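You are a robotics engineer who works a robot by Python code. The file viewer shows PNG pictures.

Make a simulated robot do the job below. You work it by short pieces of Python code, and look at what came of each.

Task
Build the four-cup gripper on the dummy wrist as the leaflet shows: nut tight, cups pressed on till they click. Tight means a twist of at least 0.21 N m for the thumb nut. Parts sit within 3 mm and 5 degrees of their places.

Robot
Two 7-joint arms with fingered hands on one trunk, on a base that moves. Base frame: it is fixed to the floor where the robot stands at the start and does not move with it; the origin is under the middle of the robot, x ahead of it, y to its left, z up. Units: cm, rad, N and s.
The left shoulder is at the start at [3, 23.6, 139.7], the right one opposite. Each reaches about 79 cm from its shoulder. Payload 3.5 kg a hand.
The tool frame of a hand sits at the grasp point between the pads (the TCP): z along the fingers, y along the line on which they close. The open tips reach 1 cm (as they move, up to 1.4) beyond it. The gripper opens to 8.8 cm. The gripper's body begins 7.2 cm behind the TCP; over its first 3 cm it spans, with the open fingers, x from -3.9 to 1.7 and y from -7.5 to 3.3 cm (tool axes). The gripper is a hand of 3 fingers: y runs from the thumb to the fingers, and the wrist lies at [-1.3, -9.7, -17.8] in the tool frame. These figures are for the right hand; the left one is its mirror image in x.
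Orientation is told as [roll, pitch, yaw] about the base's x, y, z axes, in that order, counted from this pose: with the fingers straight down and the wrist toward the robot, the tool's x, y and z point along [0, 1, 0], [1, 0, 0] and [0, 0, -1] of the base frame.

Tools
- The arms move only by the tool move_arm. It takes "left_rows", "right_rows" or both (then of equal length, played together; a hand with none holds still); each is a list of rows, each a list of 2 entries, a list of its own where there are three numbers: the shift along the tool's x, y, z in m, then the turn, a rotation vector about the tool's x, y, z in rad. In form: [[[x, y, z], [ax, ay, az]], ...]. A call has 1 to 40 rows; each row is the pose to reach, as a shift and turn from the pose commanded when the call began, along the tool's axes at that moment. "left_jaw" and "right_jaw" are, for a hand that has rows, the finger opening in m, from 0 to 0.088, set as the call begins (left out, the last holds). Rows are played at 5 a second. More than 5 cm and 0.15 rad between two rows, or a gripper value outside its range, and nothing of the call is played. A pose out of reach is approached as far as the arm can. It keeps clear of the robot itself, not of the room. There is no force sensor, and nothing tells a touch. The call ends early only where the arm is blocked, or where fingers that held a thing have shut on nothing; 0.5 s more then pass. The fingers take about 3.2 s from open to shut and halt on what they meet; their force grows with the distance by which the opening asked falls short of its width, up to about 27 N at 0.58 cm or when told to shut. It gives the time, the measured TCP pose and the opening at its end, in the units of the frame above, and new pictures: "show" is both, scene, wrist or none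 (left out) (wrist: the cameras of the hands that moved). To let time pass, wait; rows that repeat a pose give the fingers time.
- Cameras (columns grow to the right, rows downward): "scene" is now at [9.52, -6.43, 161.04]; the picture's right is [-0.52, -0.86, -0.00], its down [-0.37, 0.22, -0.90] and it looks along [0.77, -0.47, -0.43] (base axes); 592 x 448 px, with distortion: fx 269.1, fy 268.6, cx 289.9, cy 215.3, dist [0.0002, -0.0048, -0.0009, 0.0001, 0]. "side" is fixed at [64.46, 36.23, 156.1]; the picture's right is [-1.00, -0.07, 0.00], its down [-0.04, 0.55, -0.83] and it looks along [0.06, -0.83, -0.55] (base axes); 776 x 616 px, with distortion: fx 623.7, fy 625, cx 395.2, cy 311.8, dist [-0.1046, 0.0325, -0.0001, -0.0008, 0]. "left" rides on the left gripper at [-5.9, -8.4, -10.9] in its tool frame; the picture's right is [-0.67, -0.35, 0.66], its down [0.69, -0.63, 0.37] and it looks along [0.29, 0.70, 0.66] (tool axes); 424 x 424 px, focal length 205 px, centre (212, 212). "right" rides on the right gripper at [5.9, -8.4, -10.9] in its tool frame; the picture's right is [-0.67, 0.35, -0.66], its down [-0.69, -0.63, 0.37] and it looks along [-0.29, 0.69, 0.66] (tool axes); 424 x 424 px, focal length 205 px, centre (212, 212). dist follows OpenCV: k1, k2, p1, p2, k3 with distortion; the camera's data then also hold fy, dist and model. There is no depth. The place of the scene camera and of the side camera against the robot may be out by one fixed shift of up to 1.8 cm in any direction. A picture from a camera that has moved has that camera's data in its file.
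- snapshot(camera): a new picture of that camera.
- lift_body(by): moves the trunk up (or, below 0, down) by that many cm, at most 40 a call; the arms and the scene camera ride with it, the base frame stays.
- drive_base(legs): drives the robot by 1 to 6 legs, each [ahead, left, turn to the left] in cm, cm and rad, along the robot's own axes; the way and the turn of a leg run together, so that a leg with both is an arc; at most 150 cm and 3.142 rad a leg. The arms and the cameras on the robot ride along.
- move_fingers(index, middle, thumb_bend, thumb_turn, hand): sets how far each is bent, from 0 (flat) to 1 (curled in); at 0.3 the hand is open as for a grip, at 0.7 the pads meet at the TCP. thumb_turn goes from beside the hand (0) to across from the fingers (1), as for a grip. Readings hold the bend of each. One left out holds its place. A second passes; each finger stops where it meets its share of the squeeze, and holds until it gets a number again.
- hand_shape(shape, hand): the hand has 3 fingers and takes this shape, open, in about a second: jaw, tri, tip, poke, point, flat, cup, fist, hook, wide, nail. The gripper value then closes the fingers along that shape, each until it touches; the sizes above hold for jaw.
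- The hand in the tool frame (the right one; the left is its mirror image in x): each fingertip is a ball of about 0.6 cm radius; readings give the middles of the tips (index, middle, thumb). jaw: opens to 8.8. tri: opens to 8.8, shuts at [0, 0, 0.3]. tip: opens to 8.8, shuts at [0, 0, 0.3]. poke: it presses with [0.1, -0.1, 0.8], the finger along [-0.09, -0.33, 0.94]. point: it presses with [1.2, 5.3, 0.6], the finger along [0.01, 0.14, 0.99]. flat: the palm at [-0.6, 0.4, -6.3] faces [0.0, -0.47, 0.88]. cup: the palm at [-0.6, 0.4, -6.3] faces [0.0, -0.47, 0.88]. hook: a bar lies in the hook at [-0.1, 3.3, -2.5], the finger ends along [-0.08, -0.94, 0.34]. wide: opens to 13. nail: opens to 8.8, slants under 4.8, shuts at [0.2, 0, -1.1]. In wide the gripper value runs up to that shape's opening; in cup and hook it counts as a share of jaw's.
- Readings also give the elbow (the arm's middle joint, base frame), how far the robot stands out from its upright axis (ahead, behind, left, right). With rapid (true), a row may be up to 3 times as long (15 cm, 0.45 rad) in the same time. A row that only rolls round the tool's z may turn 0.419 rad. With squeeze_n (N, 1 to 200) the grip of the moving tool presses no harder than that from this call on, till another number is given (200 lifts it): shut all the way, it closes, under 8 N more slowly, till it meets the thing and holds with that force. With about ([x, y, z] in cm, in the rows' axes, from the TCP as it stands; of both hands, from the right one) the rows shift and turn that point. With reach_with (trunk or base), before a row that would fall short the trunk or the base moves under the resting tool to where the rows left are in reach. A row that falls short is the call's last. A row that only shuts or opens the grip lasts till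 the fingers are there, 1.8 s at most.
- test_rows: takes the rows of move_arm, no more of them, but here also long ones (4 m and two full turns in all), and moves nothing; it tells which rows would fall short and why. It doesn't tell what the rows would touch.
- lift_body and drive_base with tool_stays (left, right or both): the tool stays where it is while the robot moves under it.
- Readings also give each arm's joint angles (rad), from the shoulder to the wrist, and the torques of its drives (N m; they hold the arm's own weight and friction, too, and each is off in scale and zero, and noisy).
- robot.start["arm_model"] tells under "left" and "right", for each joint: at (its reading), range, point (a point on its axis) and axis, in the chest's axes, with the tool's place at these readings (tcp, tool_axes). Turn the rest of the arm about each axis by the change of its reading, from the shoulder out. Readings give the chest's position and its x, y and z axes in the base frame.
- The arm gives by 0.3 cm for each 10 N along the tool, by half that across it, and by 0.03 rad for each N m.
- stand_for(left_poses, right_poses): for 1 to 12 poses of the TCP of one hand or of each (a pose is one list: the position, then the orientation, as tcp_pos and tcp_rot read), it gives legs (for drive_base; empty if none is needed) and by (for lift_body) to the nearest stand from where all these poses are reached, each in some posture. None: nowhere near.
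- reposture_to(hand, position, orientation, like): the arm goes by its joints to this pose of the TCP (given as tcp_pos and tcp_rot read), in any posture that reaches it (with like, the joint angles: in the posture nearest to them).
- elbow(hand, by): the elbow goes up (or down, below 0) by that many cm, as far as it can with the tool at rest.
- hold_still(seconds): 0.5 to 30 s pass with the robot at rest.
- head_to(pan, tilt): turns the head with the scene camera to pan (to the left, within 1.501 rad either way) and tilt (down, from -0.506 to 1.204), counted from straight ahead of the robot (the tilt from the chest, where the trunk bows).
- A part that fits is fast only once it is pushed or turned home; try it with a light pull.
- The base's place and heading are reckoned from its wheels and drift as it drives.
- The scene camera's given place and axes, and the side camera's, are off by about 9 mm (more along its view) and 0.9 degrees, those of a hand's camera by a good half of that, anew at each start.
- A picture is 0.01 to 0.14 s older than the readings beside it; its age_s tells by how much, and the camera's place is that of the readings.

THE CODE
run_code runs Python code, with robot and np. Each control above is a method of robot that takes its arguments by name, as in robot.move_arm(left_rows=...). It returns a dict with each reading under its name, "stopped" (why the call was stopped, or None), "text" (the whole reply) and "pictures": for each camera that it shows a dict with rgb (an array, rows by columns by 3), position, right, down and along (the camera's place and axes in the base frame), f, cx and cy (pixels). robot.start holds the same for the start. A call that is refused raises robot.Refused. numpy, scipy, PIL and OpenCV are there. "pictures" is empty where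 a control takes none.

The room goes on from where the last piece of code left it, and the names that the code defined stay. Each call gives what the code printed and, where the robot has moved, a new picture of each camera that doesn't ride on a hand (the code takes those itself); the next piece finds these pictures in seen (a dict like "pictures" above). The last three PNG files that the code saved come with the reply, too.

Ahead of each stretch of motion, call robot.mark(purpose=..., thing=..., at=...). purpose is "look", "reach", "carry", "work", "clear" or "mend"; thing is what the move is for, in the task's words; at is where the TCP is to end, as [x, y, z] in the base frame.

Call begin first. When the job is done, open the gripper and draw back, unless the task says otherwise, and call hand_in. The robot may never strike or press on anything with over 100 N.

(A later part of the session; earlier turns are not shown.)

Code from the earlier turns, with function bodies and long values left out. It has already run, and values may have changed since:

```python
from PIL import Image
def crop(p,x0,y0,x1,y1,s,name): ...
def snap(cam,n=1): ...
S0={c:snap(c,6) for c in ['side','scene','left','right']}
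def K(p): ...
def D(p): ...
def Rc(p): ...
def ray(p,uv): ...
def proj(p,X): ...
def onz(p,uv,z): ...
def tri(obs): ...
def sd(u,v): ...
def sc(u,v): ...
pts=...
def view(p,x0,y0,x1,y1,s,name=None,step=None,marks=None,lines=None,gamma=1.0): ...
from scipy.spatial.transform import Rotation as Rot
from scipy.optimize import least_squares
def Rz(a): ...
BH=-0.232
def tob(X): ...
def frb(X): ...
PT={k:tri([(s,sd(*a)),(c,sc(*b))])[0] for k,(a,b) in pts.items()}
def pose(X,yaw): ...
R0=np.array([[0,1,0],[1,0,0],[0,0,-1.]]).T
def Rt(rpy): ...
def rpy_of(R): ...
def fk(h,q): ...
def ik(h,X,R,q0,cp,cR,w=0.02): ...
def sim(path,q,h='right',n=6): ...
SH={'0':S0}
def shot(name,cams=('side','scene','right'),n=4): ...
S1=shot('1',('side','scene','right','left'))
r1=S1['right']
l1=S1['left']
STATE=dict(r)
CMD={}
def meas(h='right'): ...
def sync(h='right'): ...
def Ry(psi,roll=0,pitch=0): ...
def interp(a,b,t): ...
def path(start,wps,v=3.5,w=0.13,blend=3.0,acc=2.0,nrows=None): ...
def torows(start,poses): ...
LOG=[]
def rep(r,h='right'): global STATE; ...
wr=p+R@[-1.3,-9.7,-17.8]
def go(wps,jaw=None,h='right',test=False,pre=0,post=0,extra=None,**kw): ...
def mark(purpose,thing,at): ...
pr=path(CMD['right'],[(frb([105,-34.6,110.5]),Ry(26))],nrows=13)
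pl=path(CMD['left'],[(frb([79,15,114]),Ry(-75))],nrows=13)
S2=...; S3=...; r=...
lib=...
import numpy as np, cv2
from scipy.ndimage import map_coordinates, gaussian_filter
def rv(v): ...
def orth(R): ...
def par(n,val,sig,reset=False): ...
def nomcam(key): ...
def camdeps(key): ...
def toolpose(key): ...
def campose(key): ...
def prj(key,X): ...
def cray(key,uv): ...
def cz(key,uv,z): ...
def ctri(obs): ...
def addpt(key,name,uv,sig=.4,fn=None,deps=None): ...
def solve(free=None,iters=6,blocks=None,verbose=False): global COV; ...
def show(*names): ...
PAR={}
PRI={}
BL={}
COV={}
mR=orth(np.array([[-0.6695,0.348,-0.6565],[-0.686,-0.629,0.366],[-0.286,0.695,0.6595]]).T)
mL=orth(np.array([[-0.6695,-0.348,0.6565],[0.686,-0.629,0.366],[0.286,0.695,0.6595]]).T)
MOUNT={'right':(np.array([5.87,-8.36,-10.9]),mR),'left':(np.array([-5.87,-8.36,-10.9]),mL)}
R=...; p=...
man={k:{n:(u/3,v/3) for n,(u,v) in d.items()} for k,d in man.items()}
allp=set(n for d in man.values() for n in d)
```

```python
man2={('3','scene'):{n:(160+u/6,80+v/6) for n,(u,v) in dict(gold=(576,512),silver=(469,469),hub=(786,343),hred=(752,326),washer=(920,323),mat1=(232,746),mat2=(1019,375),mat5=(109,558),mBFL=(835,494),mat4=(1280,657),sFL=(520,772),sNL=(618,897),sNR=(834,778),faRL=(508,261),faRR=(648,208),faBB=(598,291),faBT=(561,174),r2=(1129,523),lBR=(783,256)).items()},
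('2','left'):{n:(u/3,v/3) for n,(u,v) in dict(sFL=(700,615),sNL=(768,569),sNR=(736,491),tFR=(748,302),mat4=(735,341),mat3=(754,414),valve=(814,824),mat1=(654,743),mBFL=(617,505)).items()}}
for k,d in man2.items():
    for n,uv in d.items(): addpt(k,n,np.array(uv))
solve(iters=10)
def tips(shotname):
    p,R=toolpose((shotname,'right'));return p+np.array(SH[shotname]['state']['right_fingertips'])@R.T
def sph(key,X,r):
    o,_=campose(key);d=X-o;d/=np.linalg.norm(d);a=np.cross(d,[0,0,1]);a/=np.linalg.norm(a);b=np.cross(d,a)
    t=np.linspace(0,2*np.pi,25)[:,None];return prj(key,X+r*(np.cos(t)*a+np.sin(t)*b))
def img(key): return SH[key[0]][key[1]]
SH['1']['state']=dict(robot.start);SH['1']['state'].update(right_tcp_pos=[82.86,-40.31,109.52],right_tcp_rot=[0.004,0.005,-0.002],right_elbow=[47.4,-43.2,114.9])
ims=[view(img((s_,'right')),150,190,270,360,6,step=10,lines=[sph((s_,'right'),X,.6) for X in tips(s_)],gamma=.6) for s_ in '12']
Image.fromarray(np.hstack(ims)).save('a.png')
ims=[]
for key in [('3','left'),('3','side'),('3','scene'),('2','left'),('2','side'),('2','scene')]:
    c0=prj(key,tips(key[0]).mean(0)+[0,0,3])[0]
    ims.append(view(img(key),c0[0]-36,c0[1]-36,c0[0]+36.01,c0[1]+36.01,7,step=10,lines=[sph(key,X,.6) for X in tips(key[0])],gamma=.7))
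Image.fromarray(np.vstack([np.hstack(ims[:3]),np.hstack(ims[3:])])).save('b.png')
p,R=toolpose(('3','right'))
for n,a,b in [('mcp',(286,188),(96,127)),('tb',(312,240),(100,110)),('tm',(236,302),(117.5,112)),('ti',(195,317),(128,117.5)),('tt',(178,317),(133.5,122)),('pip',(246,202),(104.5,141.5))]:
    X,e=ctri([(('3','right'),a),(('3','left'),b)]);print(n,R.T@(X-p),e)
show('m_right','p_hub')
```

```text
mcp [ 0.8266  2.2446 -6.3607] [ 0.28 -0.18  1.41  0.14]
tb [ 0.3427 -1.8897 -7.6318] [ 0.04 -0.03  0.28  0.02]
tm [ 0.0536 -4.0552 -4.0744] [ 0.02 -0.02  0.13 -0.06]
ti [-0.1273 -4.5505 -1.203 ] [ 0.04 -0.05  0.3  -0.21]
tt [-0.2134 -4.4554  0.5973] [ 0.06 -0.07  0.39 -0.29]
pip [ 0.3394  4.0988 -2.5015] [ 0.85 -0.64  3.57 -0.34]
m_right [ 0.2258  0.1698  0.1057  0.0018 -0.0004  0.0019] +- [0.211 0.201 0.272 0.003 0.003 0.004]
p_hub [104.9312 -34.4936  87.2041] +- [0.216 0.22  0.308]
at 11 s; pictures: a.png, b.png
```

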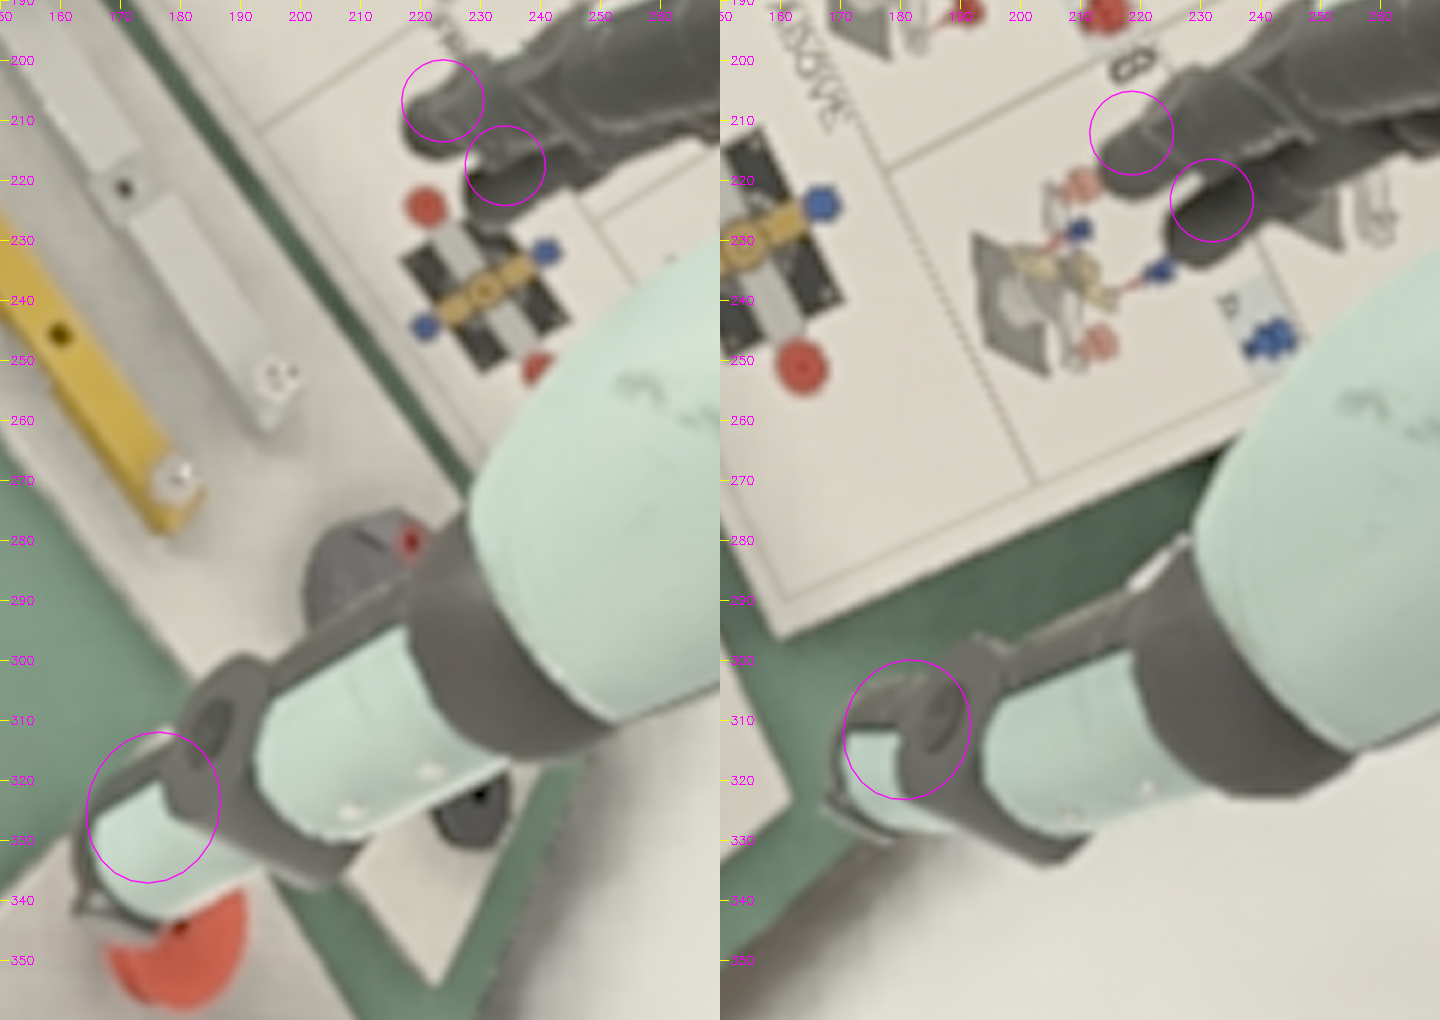

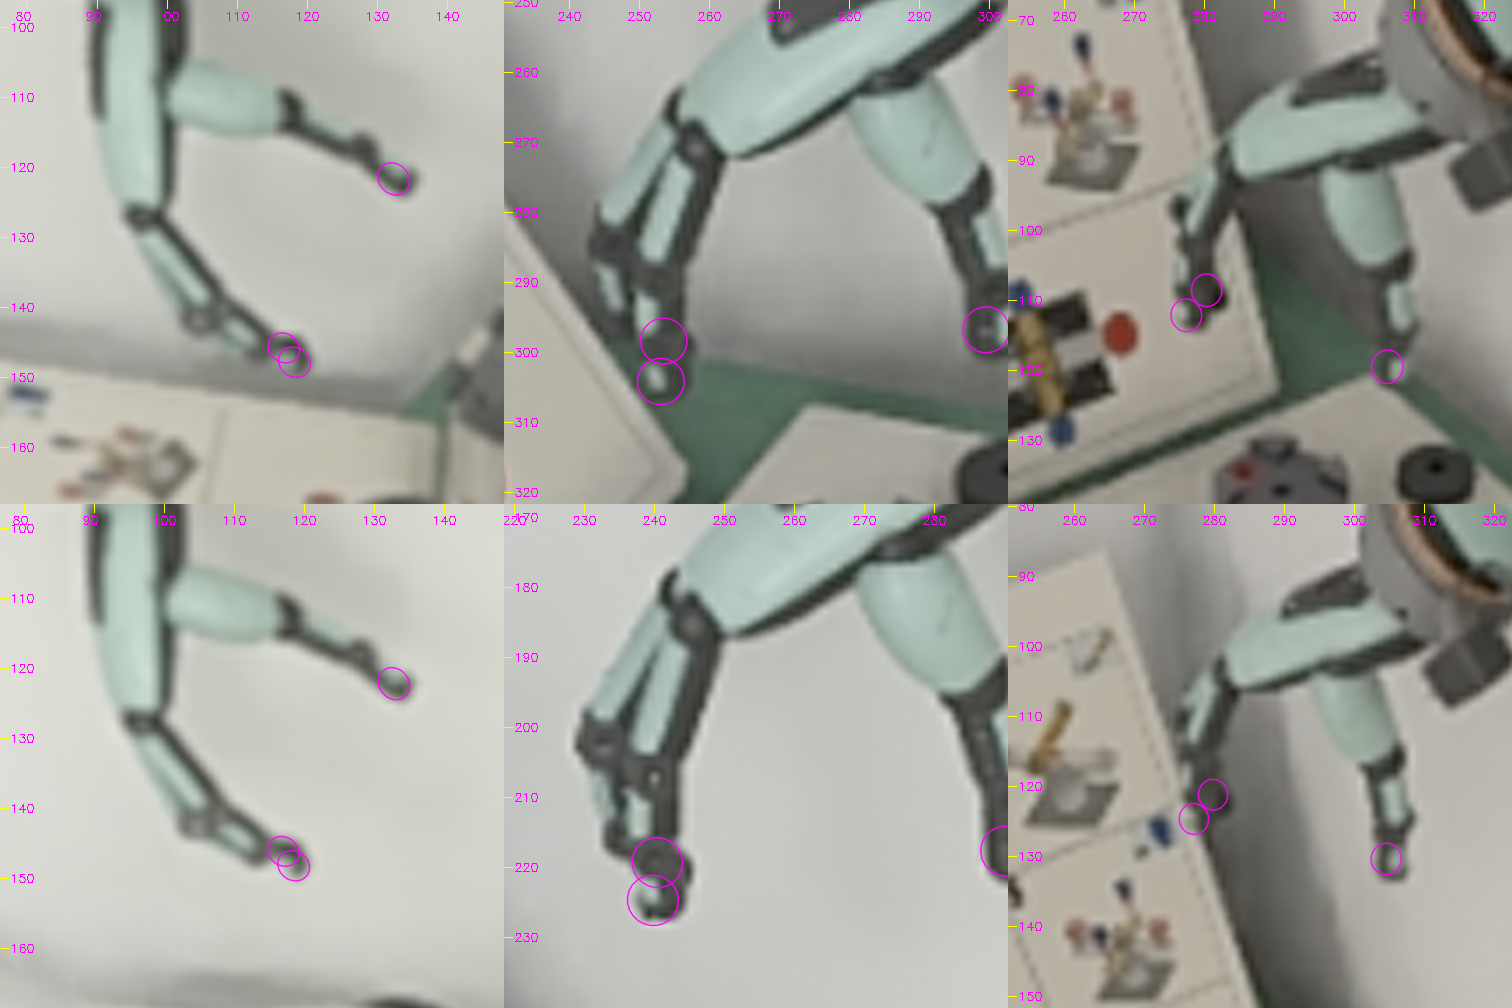

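```python
def addtip(key,i,uv,sig):
    addpt(key,'tip%d'%i,np.array(uv,float),sig,fn=lambda:tips(key[0])[i],deps=['d_%s_right'%key[0]])
for key,i,uv,sg in [(('1','right'),0,(223.3,210.2),1),(('1','right'),1,(233.5,221.5),1),(('2','right'),0,(219.2,216.8),1),(('2','right'),1,(230.6,228.2),1),(('1','right'),2,(174,330),2),(('2','right'),2,(180.5,316.5),2),
  (('2','side'),0,(240.7,224.2),.7),(('2','side'),1,(241.3,219.6),.7),(('3','side'),0,(252.9,304),.7),(('3','side'),2,(299.3,296.7),.7),(('3','left'),2,(133.3,121.8),.6),(('2','left'),2,(133.2,122.2),.6),(('2','scene'),2,(305.2,131),.7),(('3','scene'),0,(278,112.2),.7)]:
    addtip(key,i,uv,sg)
solve(iters=10);show('m_right','m_left','m_side','p_hub','p_hred','p_washer','p_mat1','p_mat2','p_mat5','p_mat6','p_sFL','p_sNL','p_sNR','p_gold','p_silver','p_mBFL','p_mBFR','p_mat4','p_b2','p_r2')
lib2=r'''
def rev(prof,cx=0,cy=0,n=36,skip=(),hole=0,tag='',ns=4): return dict(t='rev',prof=np.array(prof,float),c=np.array([cx,cy,0.]),n=n,skip=skip,hole=hole,tag=tag,ns=ns)
def prism(poly,z0,z1,n=6,tag='',skip=(),top=True,bottom=True,vert=True): return dict(t='prism',poly=np.array(poly,float),z0=z0,z1=z1,n=n,tag=tag,skip=skip,top=top,bottom=bottom,vert=vert)
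def box(x0,x1,y0,y1,z0,z1,**k): return prism([(x0,y0),(x1,y0),(x1,y1),(x0,y1)],z0,z1,**k)
def ring(r,z,cx=0,cy=0,n=16,tag='ring'): return dict(t='ring',r=r,z=z,c=np.array([cx,cy,0.]),n=n,tag=tag)
def inside(s,X):
    if s['t']=='rev':
        pr=s['prof'];r=np.hypot(X[...,0]-s['c'][0],X[...,1]-s['c'][1])
        return r<np.interp(X[...,2],pr[:,1]+np.arange(len(pr))*1e-6,pr[:,0],left=0,right=0)-.02
    if s['t']=='prism':
        m=(X[...,2]>s['z0']+.01)&(X[...,2]<s['z1']-.01);P=s['poly']
        for a,b in zip(P,np.roll(P,-1,0)):
            e=(b-a)/np.linalg.norm(b-a);m&=((X[...,0]-a[0])*e[1]-(X[...,1]-a[1])*e[0])<-.01
        return m
    return np.zeros(X.shape[:-1],bool)
UP=np.array([0,0,1.])
def sedges(s,o):
    out=[]
    if s['t']=='ring':
        a=np.arange(s['n'])*2*np.pi/s['n'];e=np.c_[np.cos(a),np.sin(a),0*a]
        out.append((s['c']+s['r']*e+s['z']*UP,np.c_[-e[:,1],e[:,0],0*a],np.ones(len(a),int),s['tag']))
    elif s['t']=='rev':
        pr=s['prof'];a=np.arange(s['n'])*2*np.pi/s['n'];e=np.c_[np.cos(a),np.sin(a),0*a];T=np.c_[-e[:,1],e[:,0],0*a]
        full=np.vstack([[0,pr[0,1]],pr,[0,pr[-1,1]]]);dd=np.diff(full,axis=0)
        for i,(r,z) in enumerate(pr):
            if i in s['skip']: continue
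            X=s['c']+r*e+z*UP;v=o-X;ve=(v*e).sum(1)
            f=(dd[i,1]*ve-dd[i,0]*v[:,2]>0).astype(int)+(dd[i+1,1]*ve-dd[i+1,0]*v[:,2]>0)
            out.append((X,T,f,s['tag']+'c%d'%i))
        oc=o-s['c'];dh=np.hypot(oc[0],oc[1]);az=np.arctan2(oc[1],oc[0])
        for i in range(len(pr)-1):
            if 's%d'%i in s['skip']: continue
            (r0,z0),(r1,z1)=pr[i],pr[i+1];dz=max(z1-z0,1e-6)
            cs=(r0+(r1-r0)*(oc[2]-z0)/dz)/dh;ok=abs(cs)<.98;t=(np.arange(s['ns'])[:,None]+1)/(s['ns']+1)
            for sg in(1,-1):
                b=az+sg*np.arccos(np.clip(cs,-1,1));ee=np.array([np.cos(b),np.sin(b),0]);A=s['c']+r0*ee+z0*UP;B=s['c']+r1*ee+z1*UP
                out.append((A+t*(B-A),np.tile(B-A+1e-9,(len(t),1)),np.full(len(t),int(ok)),s['tag']+'s%d'%i))
    else:
        P=s['poly'];m=len(P);E=np.roll(P,-1,0)-P
        fr=(E[:,1]*(o[0]-P[:,0])-E[:,0]*(o[1]-P[:,1])>0).astype(int)
        for i in range(m):
            n=s['n'] if np.isscalar(s['n']) else s['n'][i];t=(np.arange(n)[:,None]+1)/(n+1)
            if i not in s['skip']:
                for z,f2,on,nm in((s['z1'],o[2]>s['z1'],s['top'],'t'),(s['z0'],o[2]<s['z0'],s['bottom'],'b')):
                    if on: out.append((np.c_[P[i]+t*E[i],np.full(n,z)],np.tile([E[i,0],E[i,1],0],(n,1)),np.full(n,fr[i]+int(f2)),s['tag']+nm+'%d'%i))
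            if s['vert']:
                zz=s['z0']+(s['z1']-s['z0'])*np.array([.35,.65])
                out.append((np.c_[np.tile(P[i],(2,1)),zz],np.tile(UP,(2,1)),np.full(2,fr[i]+fr[i-1]),s['tag']+'v%d'%i))
    return out
def p6(v): return v[:3],rv([v[4],v[5],0])@rv([0,0,v[3]])
def posefn(spec,shotname):
    if isinstance(spec,tuple):
        def f():
            p,R=toolpose((shotname,'right'));R=R@R0.T;q,Q=p6(PAR[spec[1]]);return p+R@q,R@Q
        camdeps((shotname,'right'))
        return f,[spec[1],'d_%s_right'%shotname]
    return (lambda:p6(PAR[spec])),[spec]
def opts(model,pose,o,full=False):
    p,R=pose;E=[e for s in MODEL[model](PAR['s_'+model]) for e in sedges(s,R.T@(o-p))]
    X=np.vstack([e[0] for e in E])@R.T+p
    if not full: return X
    T=np.vstack([e[1] for e in E])@R.T
    return X,T/np.linalg.norm(T,axis=1)[:,None],np.concatenate([e[2] for e in E]),np.concatenate([[e[3]]*len(e[2]) for e in E])
def handcaps(key):
    s=key[0]
    if 'right' not in SH[s] or s=='0': return []
    p,R=toolpose((s,'right'));st=SH[s]['state'];t=np.array(st['right_fingertips']);C=[]
    for i,m in((0,[.8,2.3,-6.4]),(1,[-.9,2.4,-6.6])):
        m=np.array(m);d=np.linalg.norm(t[i]-m);bow=np.sqrt(max(.05,3.95**2-(d/2)**2));u=(t[i]-m)/d;nn=np.array([0,u[2],-u[1]])
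        k=m+u*d*.52+nn*bow*.8;k2=m+u*d*.8+nn*bow*.55
        C+=[(m,k,.75),(k,k2,.72),(k2,t[i],.68)]
    tm=np.array([0,-4.05,-4.07])+np.array([0,.2,.1])*(t[2,1]+4.25);ti=np.array([0,-4.5,-1.2])+np.array([0,.65,.12])*(t[2,1]+4.25)
    C+=[([.3,-1.9,-7.6],tm,1.15),(tm,ti,.85),(ti,t[2],.85),([.3,2,-6.6],[0,-4.5,-10.8],1.2),([-1.5,2,-6.6],[-2,-4.5,-10.8],1.3)]
    if key[1]!='right': C+=[([-1.3,-7,-14.2],[-1.3,-9.7,-17.8],4),([6.3,-9.3,-11.8],[6.4,-9.4,-11.9],1.9),([6,-9.3,-12],[0,-7,-14],1)]
    C=[(p+R@a,p+R@b,r) for a,b,r in C]
    if key[1]!='right': C.append((p+R@[-1.3,-9.7,-17.8],tob(st['right_elbow']),5))
    if 'left' in SH[s] and key[1]=='left':
        p,R=toolpose((s,'left'))
        C+=[(p+R@a,p+R@b,r) for a,b,r in [([-.8,2.3,-6.4],[-.5,5,.2],1.3),([.9,2.3,-6.4],[.9,5,.2],1.2),([-.3,-1.9,-7.6],[0,-5,0],1.5),([-.3,2,-6.6],[0,-4.5,-10.8],1.5),([1.5,2,-6.6],[2,-4.5,-10.8],1.5)]]
    return C
def capocc(o,X,C):
    m=np.zeros(len(X),bool);V=X-o;L=np.linalg.norm(V,axis=1);V=V/L[:,None]
    for a,b,r in C:
        S=a+np.linspace(0,1,max(3,int(np.linalg.norm(b-a)/r*3)))[:,None]*(b-a)-o
        t=np.clip(V@S.T,0,L[:,None]);d2=(S*S).sum(1)[None]-2*t*(V@S.T)+t*t
        m|=(d2<r*r).any(1)
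    return m
def visible(key,obj,hand=True):
    W=WORLD[key[0]];model,spec=W[obj];o,_=campose(key)
    X,T,F,G=opts(model,posefn(spec,key[0])[0](),o,True)
    uv=prj(key,X);H_,W_=img(key)['rgb'].shape[:2]
    ok=(F>0)&(uv[:,0]>3)&(uv[:,0]<W_-4)&(uv[:,1]>3)&(uv[:,1]<H_-4)
    if hand: ok&=~capocc(o,X,handcaps(key))
    for poly in MASK.get(key,[]):
        ok&=np.array([cv2.pointPolygonTest(np.float32(poly),(float(a),float(b)),False)<0 for a,b in uv])
    i=np.where(ok)[0]
    if len(i):
        V=o-X[i];V/=np.linalg.norm(V,axis=1)[:,None];Q=X[i,None]+V[:,None]*np.r_[np.arange(.05,2,.06),np.arange(2,30,.2)][None,:,None]
        for ob,(m2,sp2) in W.items():
            p,R=posefn(sp2,key[0])[0]();Ql=(Q-p)@R
            near=np.linalg.norm(Ql,axis=2)<(25 if m2.startswith('mat') else 12)
            if not near.any(): continue
            hit=np.zeros(near.shape,bool);q=Ql[near];hh=np.zeros(len(q),bool)
            for s in MODEL[m2](PAR['s_'+m2]): hh|=inside(s,q)
            hit[near]=hh;ok[i[hit.any(1)]]=False
    t=prj(key,X+.01*T)-uv;t/=np.linalg.norm(t,axis=1)[:,None]+1e-12
    return ok,uv,np.c_[-t[:,1],t[:,0]],F,G
def assoc(key,obj,rng=1.5,thr=3.5,sig=.35,excl=(),only=None):
    model,spec=WORLD[key[0]][obj];ok,uv,nr,F,G=visible(key,obj);BL.pop((key,'e',obj),None)
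    i=np.where(ok)[0]
    if len(i)<3: return 0
    d=uv[i][None]-uv[i][:,None];dn=np.abs((d*nr[i][:,None]).sum(2));dt=np.abs(d[...,0]*nr[i][:,None,1]-d[...,1]*nr[i][:,None,0])
    clash=((dn<1.8)&(dt<2.5)&(G[i][None]!=G[i][:,None])&(np.abs(nr[i]@nr[i].T)>.8)).any(1)
    i=i[~(clash&(F[i]==2))]
    i=np.array([j for j in i if not any(G[j].startswith(e) for e in tuple(excl)+('x',)) and (only is None or any(G[j].startswith(e) for e in only))],int)
    if len(i)<3: return 0
    P=img(key)
    if 'yc' not in P:
        a=np.asarray(P['rgb'],float);Y=a@[.299,.587,.114]
        from scipy.ndimage import spline_filter
        P['yc']=[spline_filter(gaussian_filter(c,.45)) for c in(Y,.5*(a[...,2]-Y),.55*(a[...,0]-Y))]
    ts=np.arange(-rng-.2,rng+.21,.1);S=uv[i][:,None]+nr[i][:,None]*ts[None,:,None]
    g=np.sqrt(sum(np.gradient(map_coordinates(c,[S[...,1],S[...,0]],order=3,prefilter=False,mode='nearest'),.1,axis=1)**2 for c in P['yc']))
    pk=np.zeros_like(g);pk[:,2:-2]=g[:,2:-2]*((g[:,2:-2]>=g[:,1:-3])&(g[:,2:-2]>=g[:,3:-1]))
    j=(pk*np.exp(-.5*(ts/rng)**2)).argmax(1);ar=np.arange(len(i));st=pk[ar,j];m=st>thr
    if m.sum()<3: return 0
    jj=np.clip(j,1,len(ts)-2);a,b,c=g[ar,jj-1],g[ar,jj],g[ar,jj+1];off=ts[jj]+.1*np.clip(.5*(a-c)/(a-2*b+c-1e-9),-1,1)
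    i=i[m];E=uv[i]+nr[i]*off[m][:,None];n=nr[i]
    dens=(np.linalg.norm(E[None]-E[:,None],axis=2)<2).sum(1)
    sg=sig*np.sqrt(1+(8/st[m])**2)*np.sqrt(dens)
    pf,pd=posefn(spec,key[0]);camd=camdeps(key)
    def f(): return ((prj(key,opts(model,pf(),campose(key)[0])[i])-E)*n).sum(1)/sg
    BL[(key,'e',obj)]=dict(deps=list(dict.fromkeys(camd+pd+['s_'+model])),f=f,sig=sg,c=1.2,cauchy=True,E=E,tags=G[i])
    return len(i)
def rms(key,obj):
    b=BL.get((key,'e',obj))
    if b is None: return None
    r=b['f']()*b['sig'];return len(r),round(float(np.median(abs(r))),2)
def overlay(key,objs,center,half,size=500,gamma=.7,edges=False,dots=True):
    c=prj(key,center)[0];o,R=campose(key);h=half*img(key)['f']/((np.asarray(center)-o)@R[:,2]);s=size/(2*h);x0,y0=c-h
    im=view(img(key),x0,y0,x0+2*h+.5/s,y0+2*h+.5/s,s,step=10 if h<45 else 20,gamma=gamma)[:size,:size].copy()
    for ob in (objs if dots else []):
        ok,uv,_,_,_=visible(key,ob)
        for q in uv[ok]: cv2.circle(im,tuple(np.round((q-[x0,y0])*s*16).astype(int).tolist()),20,(255,0,255),-1,cv2.LINE_AA,4)
        if edges and (key,'e',ob) in BL:
            for q in BL[(key,'e',ob)]['E']: cv2.circle(im,tuple(np.round((q-[x0,y0])*s*16).astype(int).tolist()),16,(0,255,255),-1,cv2.LINE_AA,4)
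    cv2.putText(im,'%s %s'%key,(5,size-8),0,.5,(255,255,0),1);return im
def sheet(ims,name,cols=3):
    while len(ims)%cols: ims=ims+[np.zeros_like(ims[0])]
    Image.fromarray(np.vstack([np.hstack(ims[i:i+cols]) for i in range(0,len(ims),cols)])).save(name)
'''
MODEL={};WORLD={};MASK={}
exec(lib2)
keys=[('0','side'),('1','right'),('3','scene'),('3','left'),('2','left'),('1','scene')]
sheet([overlay(k,[],[86.8,-16,91],5.5,dots=False) for k in keys],'a.png')
sheet([overlay(k,[],c_,3,dots=False) for k,c_ in [(('0','side'),[81,-35.7,86]),(('3','scene'),[81,-35.7,86]),(('0','side'),[86.5,-33.2,87]),(('0','side'),[92.3,-34,87]),(('1','right'),[86.5,-33.2,87]),(('1','right'),[91.5,-40,87])]],'b.png')
sheet([overlay(k,[],c_,2,dots=False) for k,c_ in [(('3','right'),[101,-25.5,87]),(('3','right'),[101,-14.5,87]),(('3','right'),[107,-26,87]),(('3','right'),[107,-9.5,87]),(('0','side'),[107,-9.5,87]),(('0','side'),[101,-14.5,87])]],'c.png')
```

```text
m_right [ 0.4752  0.3186 -0.1391  0.0026 -0.0005 -0.    ] +- [0.079 0.074 0.088 0.003 0.003 0.003]
m_left [-0.0247 -0.3379 -0.2479  0.0061  0.0029  0.0007] +- [0.181 0.155 0.207 0.003 0.003 0.003]
m_side [-1.3274 -0.1612  0.5222 -0.009   0.0003  0.0097] +- [0.276 0.427 0.365 0.004 0.003 0.002]
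p_hub [104.9107 -34.1923  87.4972] +- [0.1   0.086 0.13 ]
p_hred [106.6744 -33.49    87.5732] +- [0.102 0.086 0.123]
p_washer [103.4041 -41.4187  86.5311] +- [0.11  0.114 0.156]
p_mat1 [98.5459 -1.8756 85.595 ] +- [0.089 0.08  0.15 ]
p_mat2 [ 98.3381 -43.9549  85.4823] +- [0.106 0.123 0.151]
p_mat5 [111.5683  -1.9882  85.548 ] +- [0.105 0.087 0.141]
p_mat6 [111.3912 -44.1049  85.4043] +- [0.151 0.153 0.203]
p_sFL [ 90.5428 -10.6831  86.106 ] +- [0.077 0.084 0.141]
p_sNL [ 83.3132 -10.6981  86.0981] +- [0.073 0.087 0.144]
p_sNR [ 83.2641 -20.9434  85.972 ] +- [0.076 0.103 0.148]
p_gold [101.0851 -19.8918  86.9274] +- [0.079 0.076 0.107]
p_silver [106.8417 -17.5759  86.3157] +- [0.088 0.08  0.113]
p_mBFL [ 96.8641 -31.2144  85.5355] +- [0.083 0.082 0.116]
p_mBFR [ 95.4737 -43.0885  85.6087] +- [0.101 0.12  0.154]
p_mat4 [ 77.6112 -40.8807  85.6043] +- [0.115 0.307 0.233]
p_b2 [ 86.5911 -33.0594  88.0542] +- [0.101 0.182 0.227]
p_r2 [ 85.9128 -39.0132  87.9797] +- [0.108 0.198 0.213]
at 11 s; pictures: a.png, b.png, c.png
```

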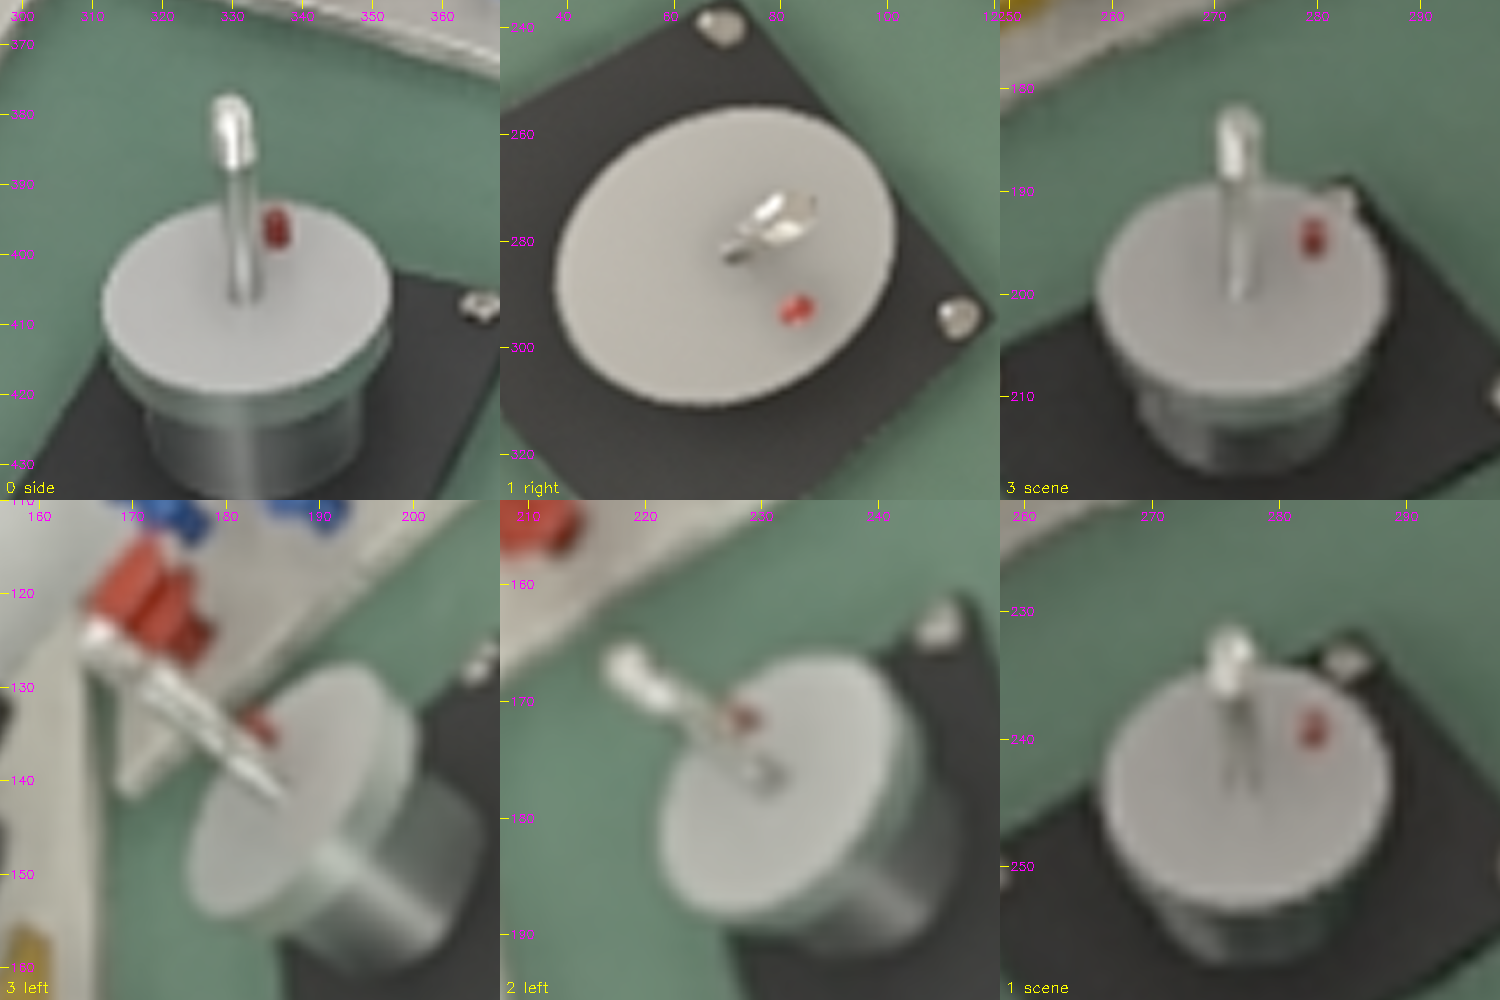

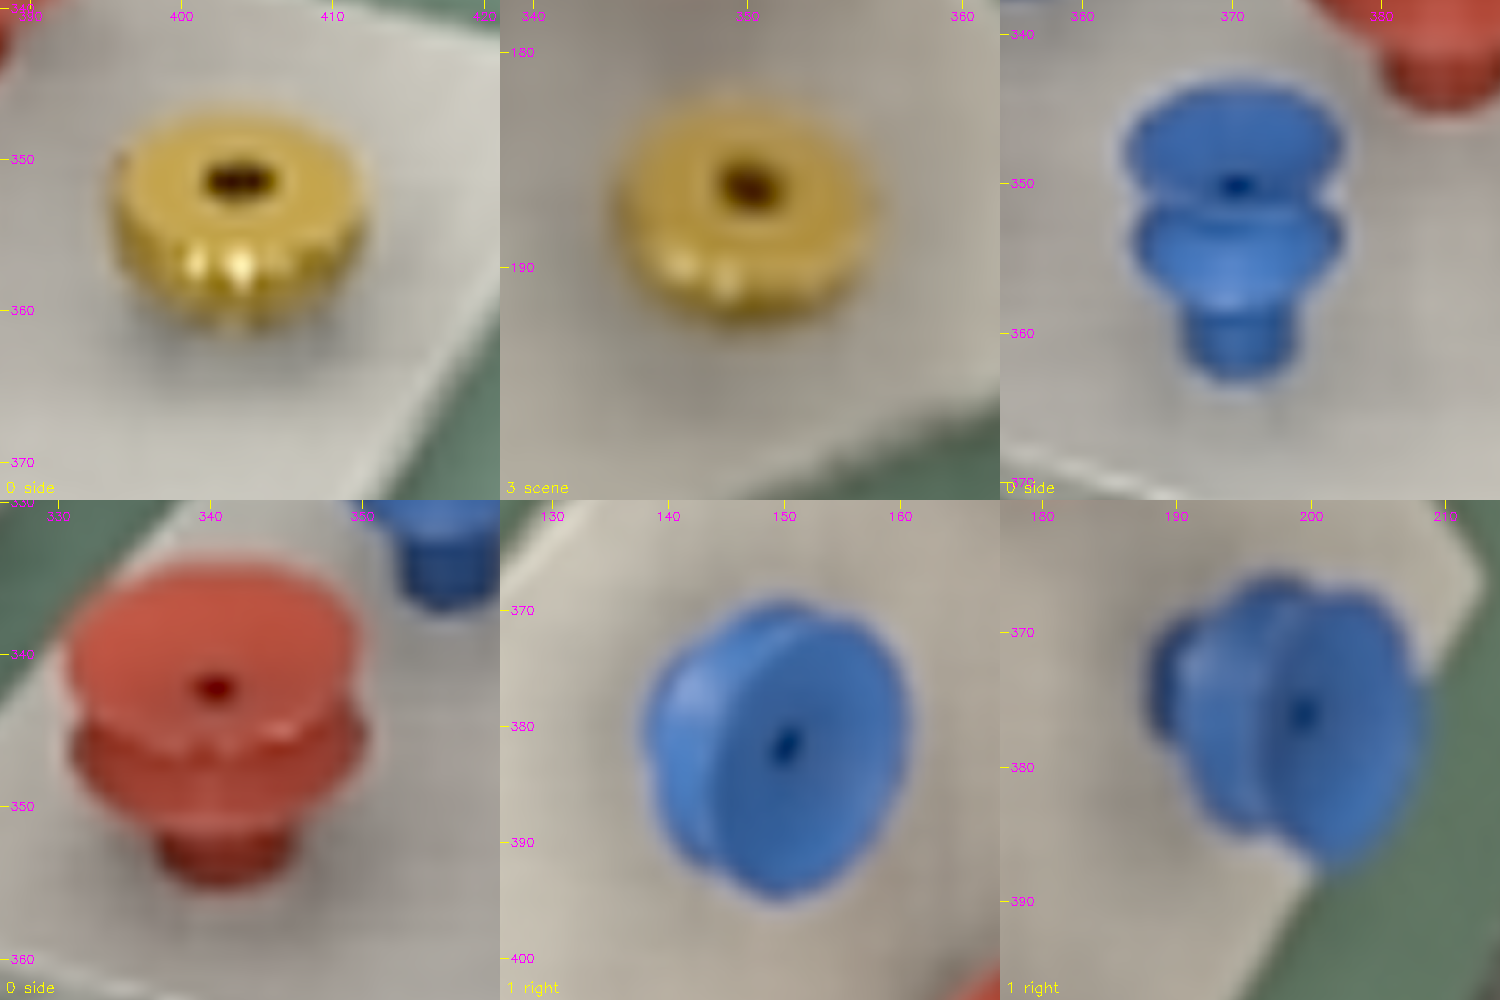

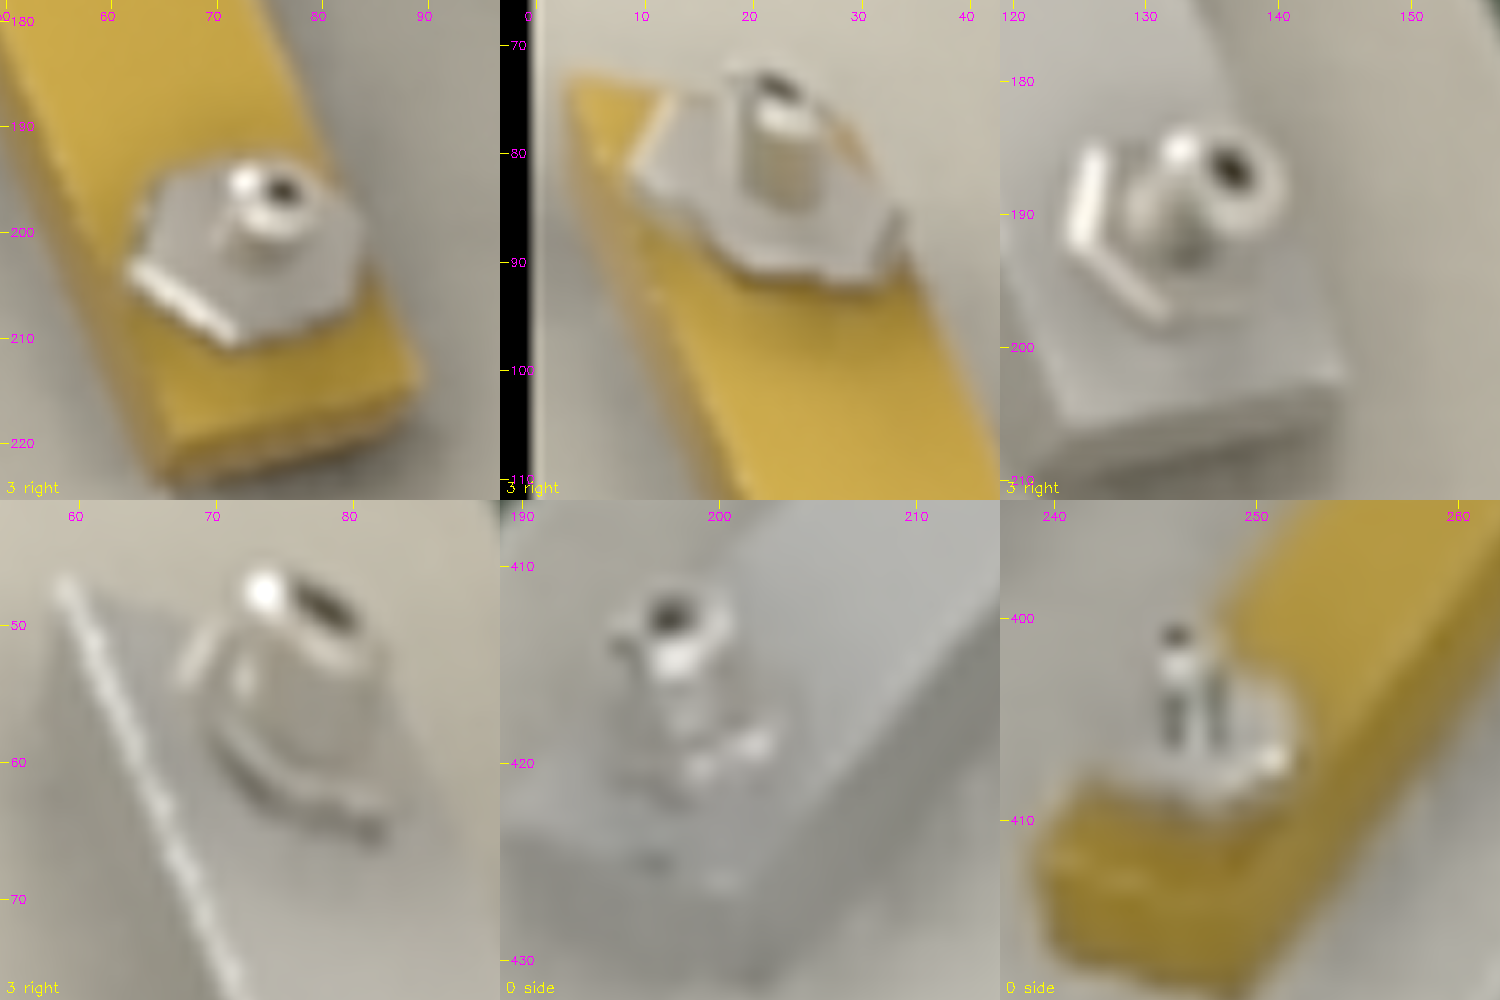

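```python
k3=('3','right');k0=('0','side');k2=('2','right');k1=('1','right');c3=('3','scene')
print('gold barbs',ctri([(k3,(76.3,196)),(k2,(47.7,247.3)),(k0,(278.8,359))]),ctri([(k3,(22.3,74)),(k0,(246,400.8))]))
print('silver barbs',ctri([(k3,(136.5,186.7)),(k2,(90.3,234)),(k0,(252,353))]),ctri([(k3,(78.2,48.8)),(k0,(197.5,412.6))]))
print('gold corners',[cz(k3,uv,86.8) for uv in [(2.5,72.5),(66,220),(90,214.5)]])
print('silver corners',[cz(k3,uv,86.8) for uv in [(58.5,46.3),(124.3,206),(145,202.5),(86.7,116),(109,117.7),(94.5,131),(115.5,132.7)]])
print('flange',ctri([(k0,(332,406)),(k1,(70,282.7)),(c3,(272.6,199.4))]),'pin',ctri([(k0,(336.3,396.5)),(k1,(83.2,292.8)),(c3,(279.6,194.6))]),'stud',ctri([(k0,(329.8,378.7)),(c3,(272.2,183.3)),(('3','left'),(165.8,124.5))]))
print('lugs',[cz(k3,np.array(uv)/3,88.1)-PAR['p_hub'] for uv in [(477,757),(436,804),(486,858),(528,808)]])
print('plate',[cz(k1,np.array(uv)/3,85.8) for uv in [(212,699),(360,882),(185,1049)]],cz(k0,sd(790,677),85.5))
print('nut',ctri([(k0,(403.9,351.4)),(c3,(350.2,186.3))]),'r1',ctri([(k0,(340.3,342.2)),(c3,(316.4,160.5))]),'b1',ctri([(k1,(199.4,376.2)),(c3,(335,153.5))]),cz(k1,(199.4,376.2),88.05))
print('matB',cz(k0,sd(1022,373),85.55))
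print('matC',[cz(('1','left'),np.array(uv)/3,85.55) for uv in [(1031,481),(1150,606),(880,739),(818,613)]])
print('table',cz(('3','left'),(361,328),85.15),cz(k0,(453,334.5),85.15))
sheet([overlay(k,[],c_,3.2,750,dots=False) for k,c_ in [(k3,[104.9,-34.2,87]),(k2,[104.9,-34.2,87]),(k3,[103.4,-41.4,86]),(k3,[106.8,-17.6,86])]],'a.png',2)
```

```text
gold barbs (array([100.9179, -25.6284,  88.4362]), array([ 0.08,  0.23, -0.12, -0.47,  0.16, -0.07])) (array([101.2292, -14.2219,  88.3805]), array([ 0.17, -0.12,  0.39,  0.19]))
silver barbs (array([106.2302, -25.8188,  88.4076]), array([-0.35, -0.11,  0.7 , -0.08,  0.43,  0.03])) (array([107.3492,  -9.437 ,  88.3524]), array([ 0.26, -0.13,  0.35,  0.27]))
gold corners [array([100.407 , -12.8316,  86.8   ]), array([100.016 , -26.8284,  86.8   ]), array([101.8439, -26.9018,  86.8   ])]
silver corners [array([106.2754,  -7.9405,  86.8   ]), array([105.0744, -26.9671,  86.8   ]), array([107.3896, -27.1907,  86.8   ]), array([105.6736, -16.6207,  86.8   ]), array([108.0357, -16.6269,  86.8   ]), array([105.7248, -18.4021,  86.8   ]), array([107.9329, -18.5587,  86.8   ])]
flange (array([ 86.7246, -15.7752,  89.8224]), array([ 0.94,  0.06,  0.35, -0.71,  0.3 ,  0.24])) pin (array([ 86.9423, -17.7534,  90.06  ]), array([-0.09, -0.04, -0.02,  0.11, -0.12,  0.03])) stud (array([ 86.899 , -15.8651,  95.1959]), array([-0.06,  0.23,  0.03, -0.28,  0.07, -0.16]))
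lugs [array([0.5954, 1.5581, 0.6028]), array([-1.2935,  0.8888,  0.6028]), array([-0.6196, -1.2768,  0.6028]), array([ 1.453 , -0.7021,  0.6028])]
plate [array([91.3504, -9.9749, 85.8   ]), array([ 91.2438, -21.6576,  85.8   ]), array([ 82.4665, -21.8512,  85.8   ])] [82.3729 -9.8288 85.5   ]
nut (array([ 81.0303, -35.4025,  87.2592]), array([-0.01, -0.01,  0.  ,  0.02])) r1 (array([ 92.5026, -33.56  ,  88.1904]), array([ 0.02,  0.03, -0.  , -0.05])) b1 (array([ 91.8005, -39.5966,  88.1583]), array([-0.01, -0.01,  0.03, -0.02])) [ 91.8376 -39.6799  88.05  ]
matB [ 78.939  -29.0758  85.55  ]
matC [array([110.7176,   1.5714,  85.55  ]), array([97.8122,  1.5271, 85.55  ]), array([97.9368, 20.5394, 85.55  ]), array([110.8938,  20.4688,  85.55  ])]
table [74.6061 21.7198 85.15  ] [ 74.2444 -45.7808  85.15  ]
at 11 s; pictures: a.png
```

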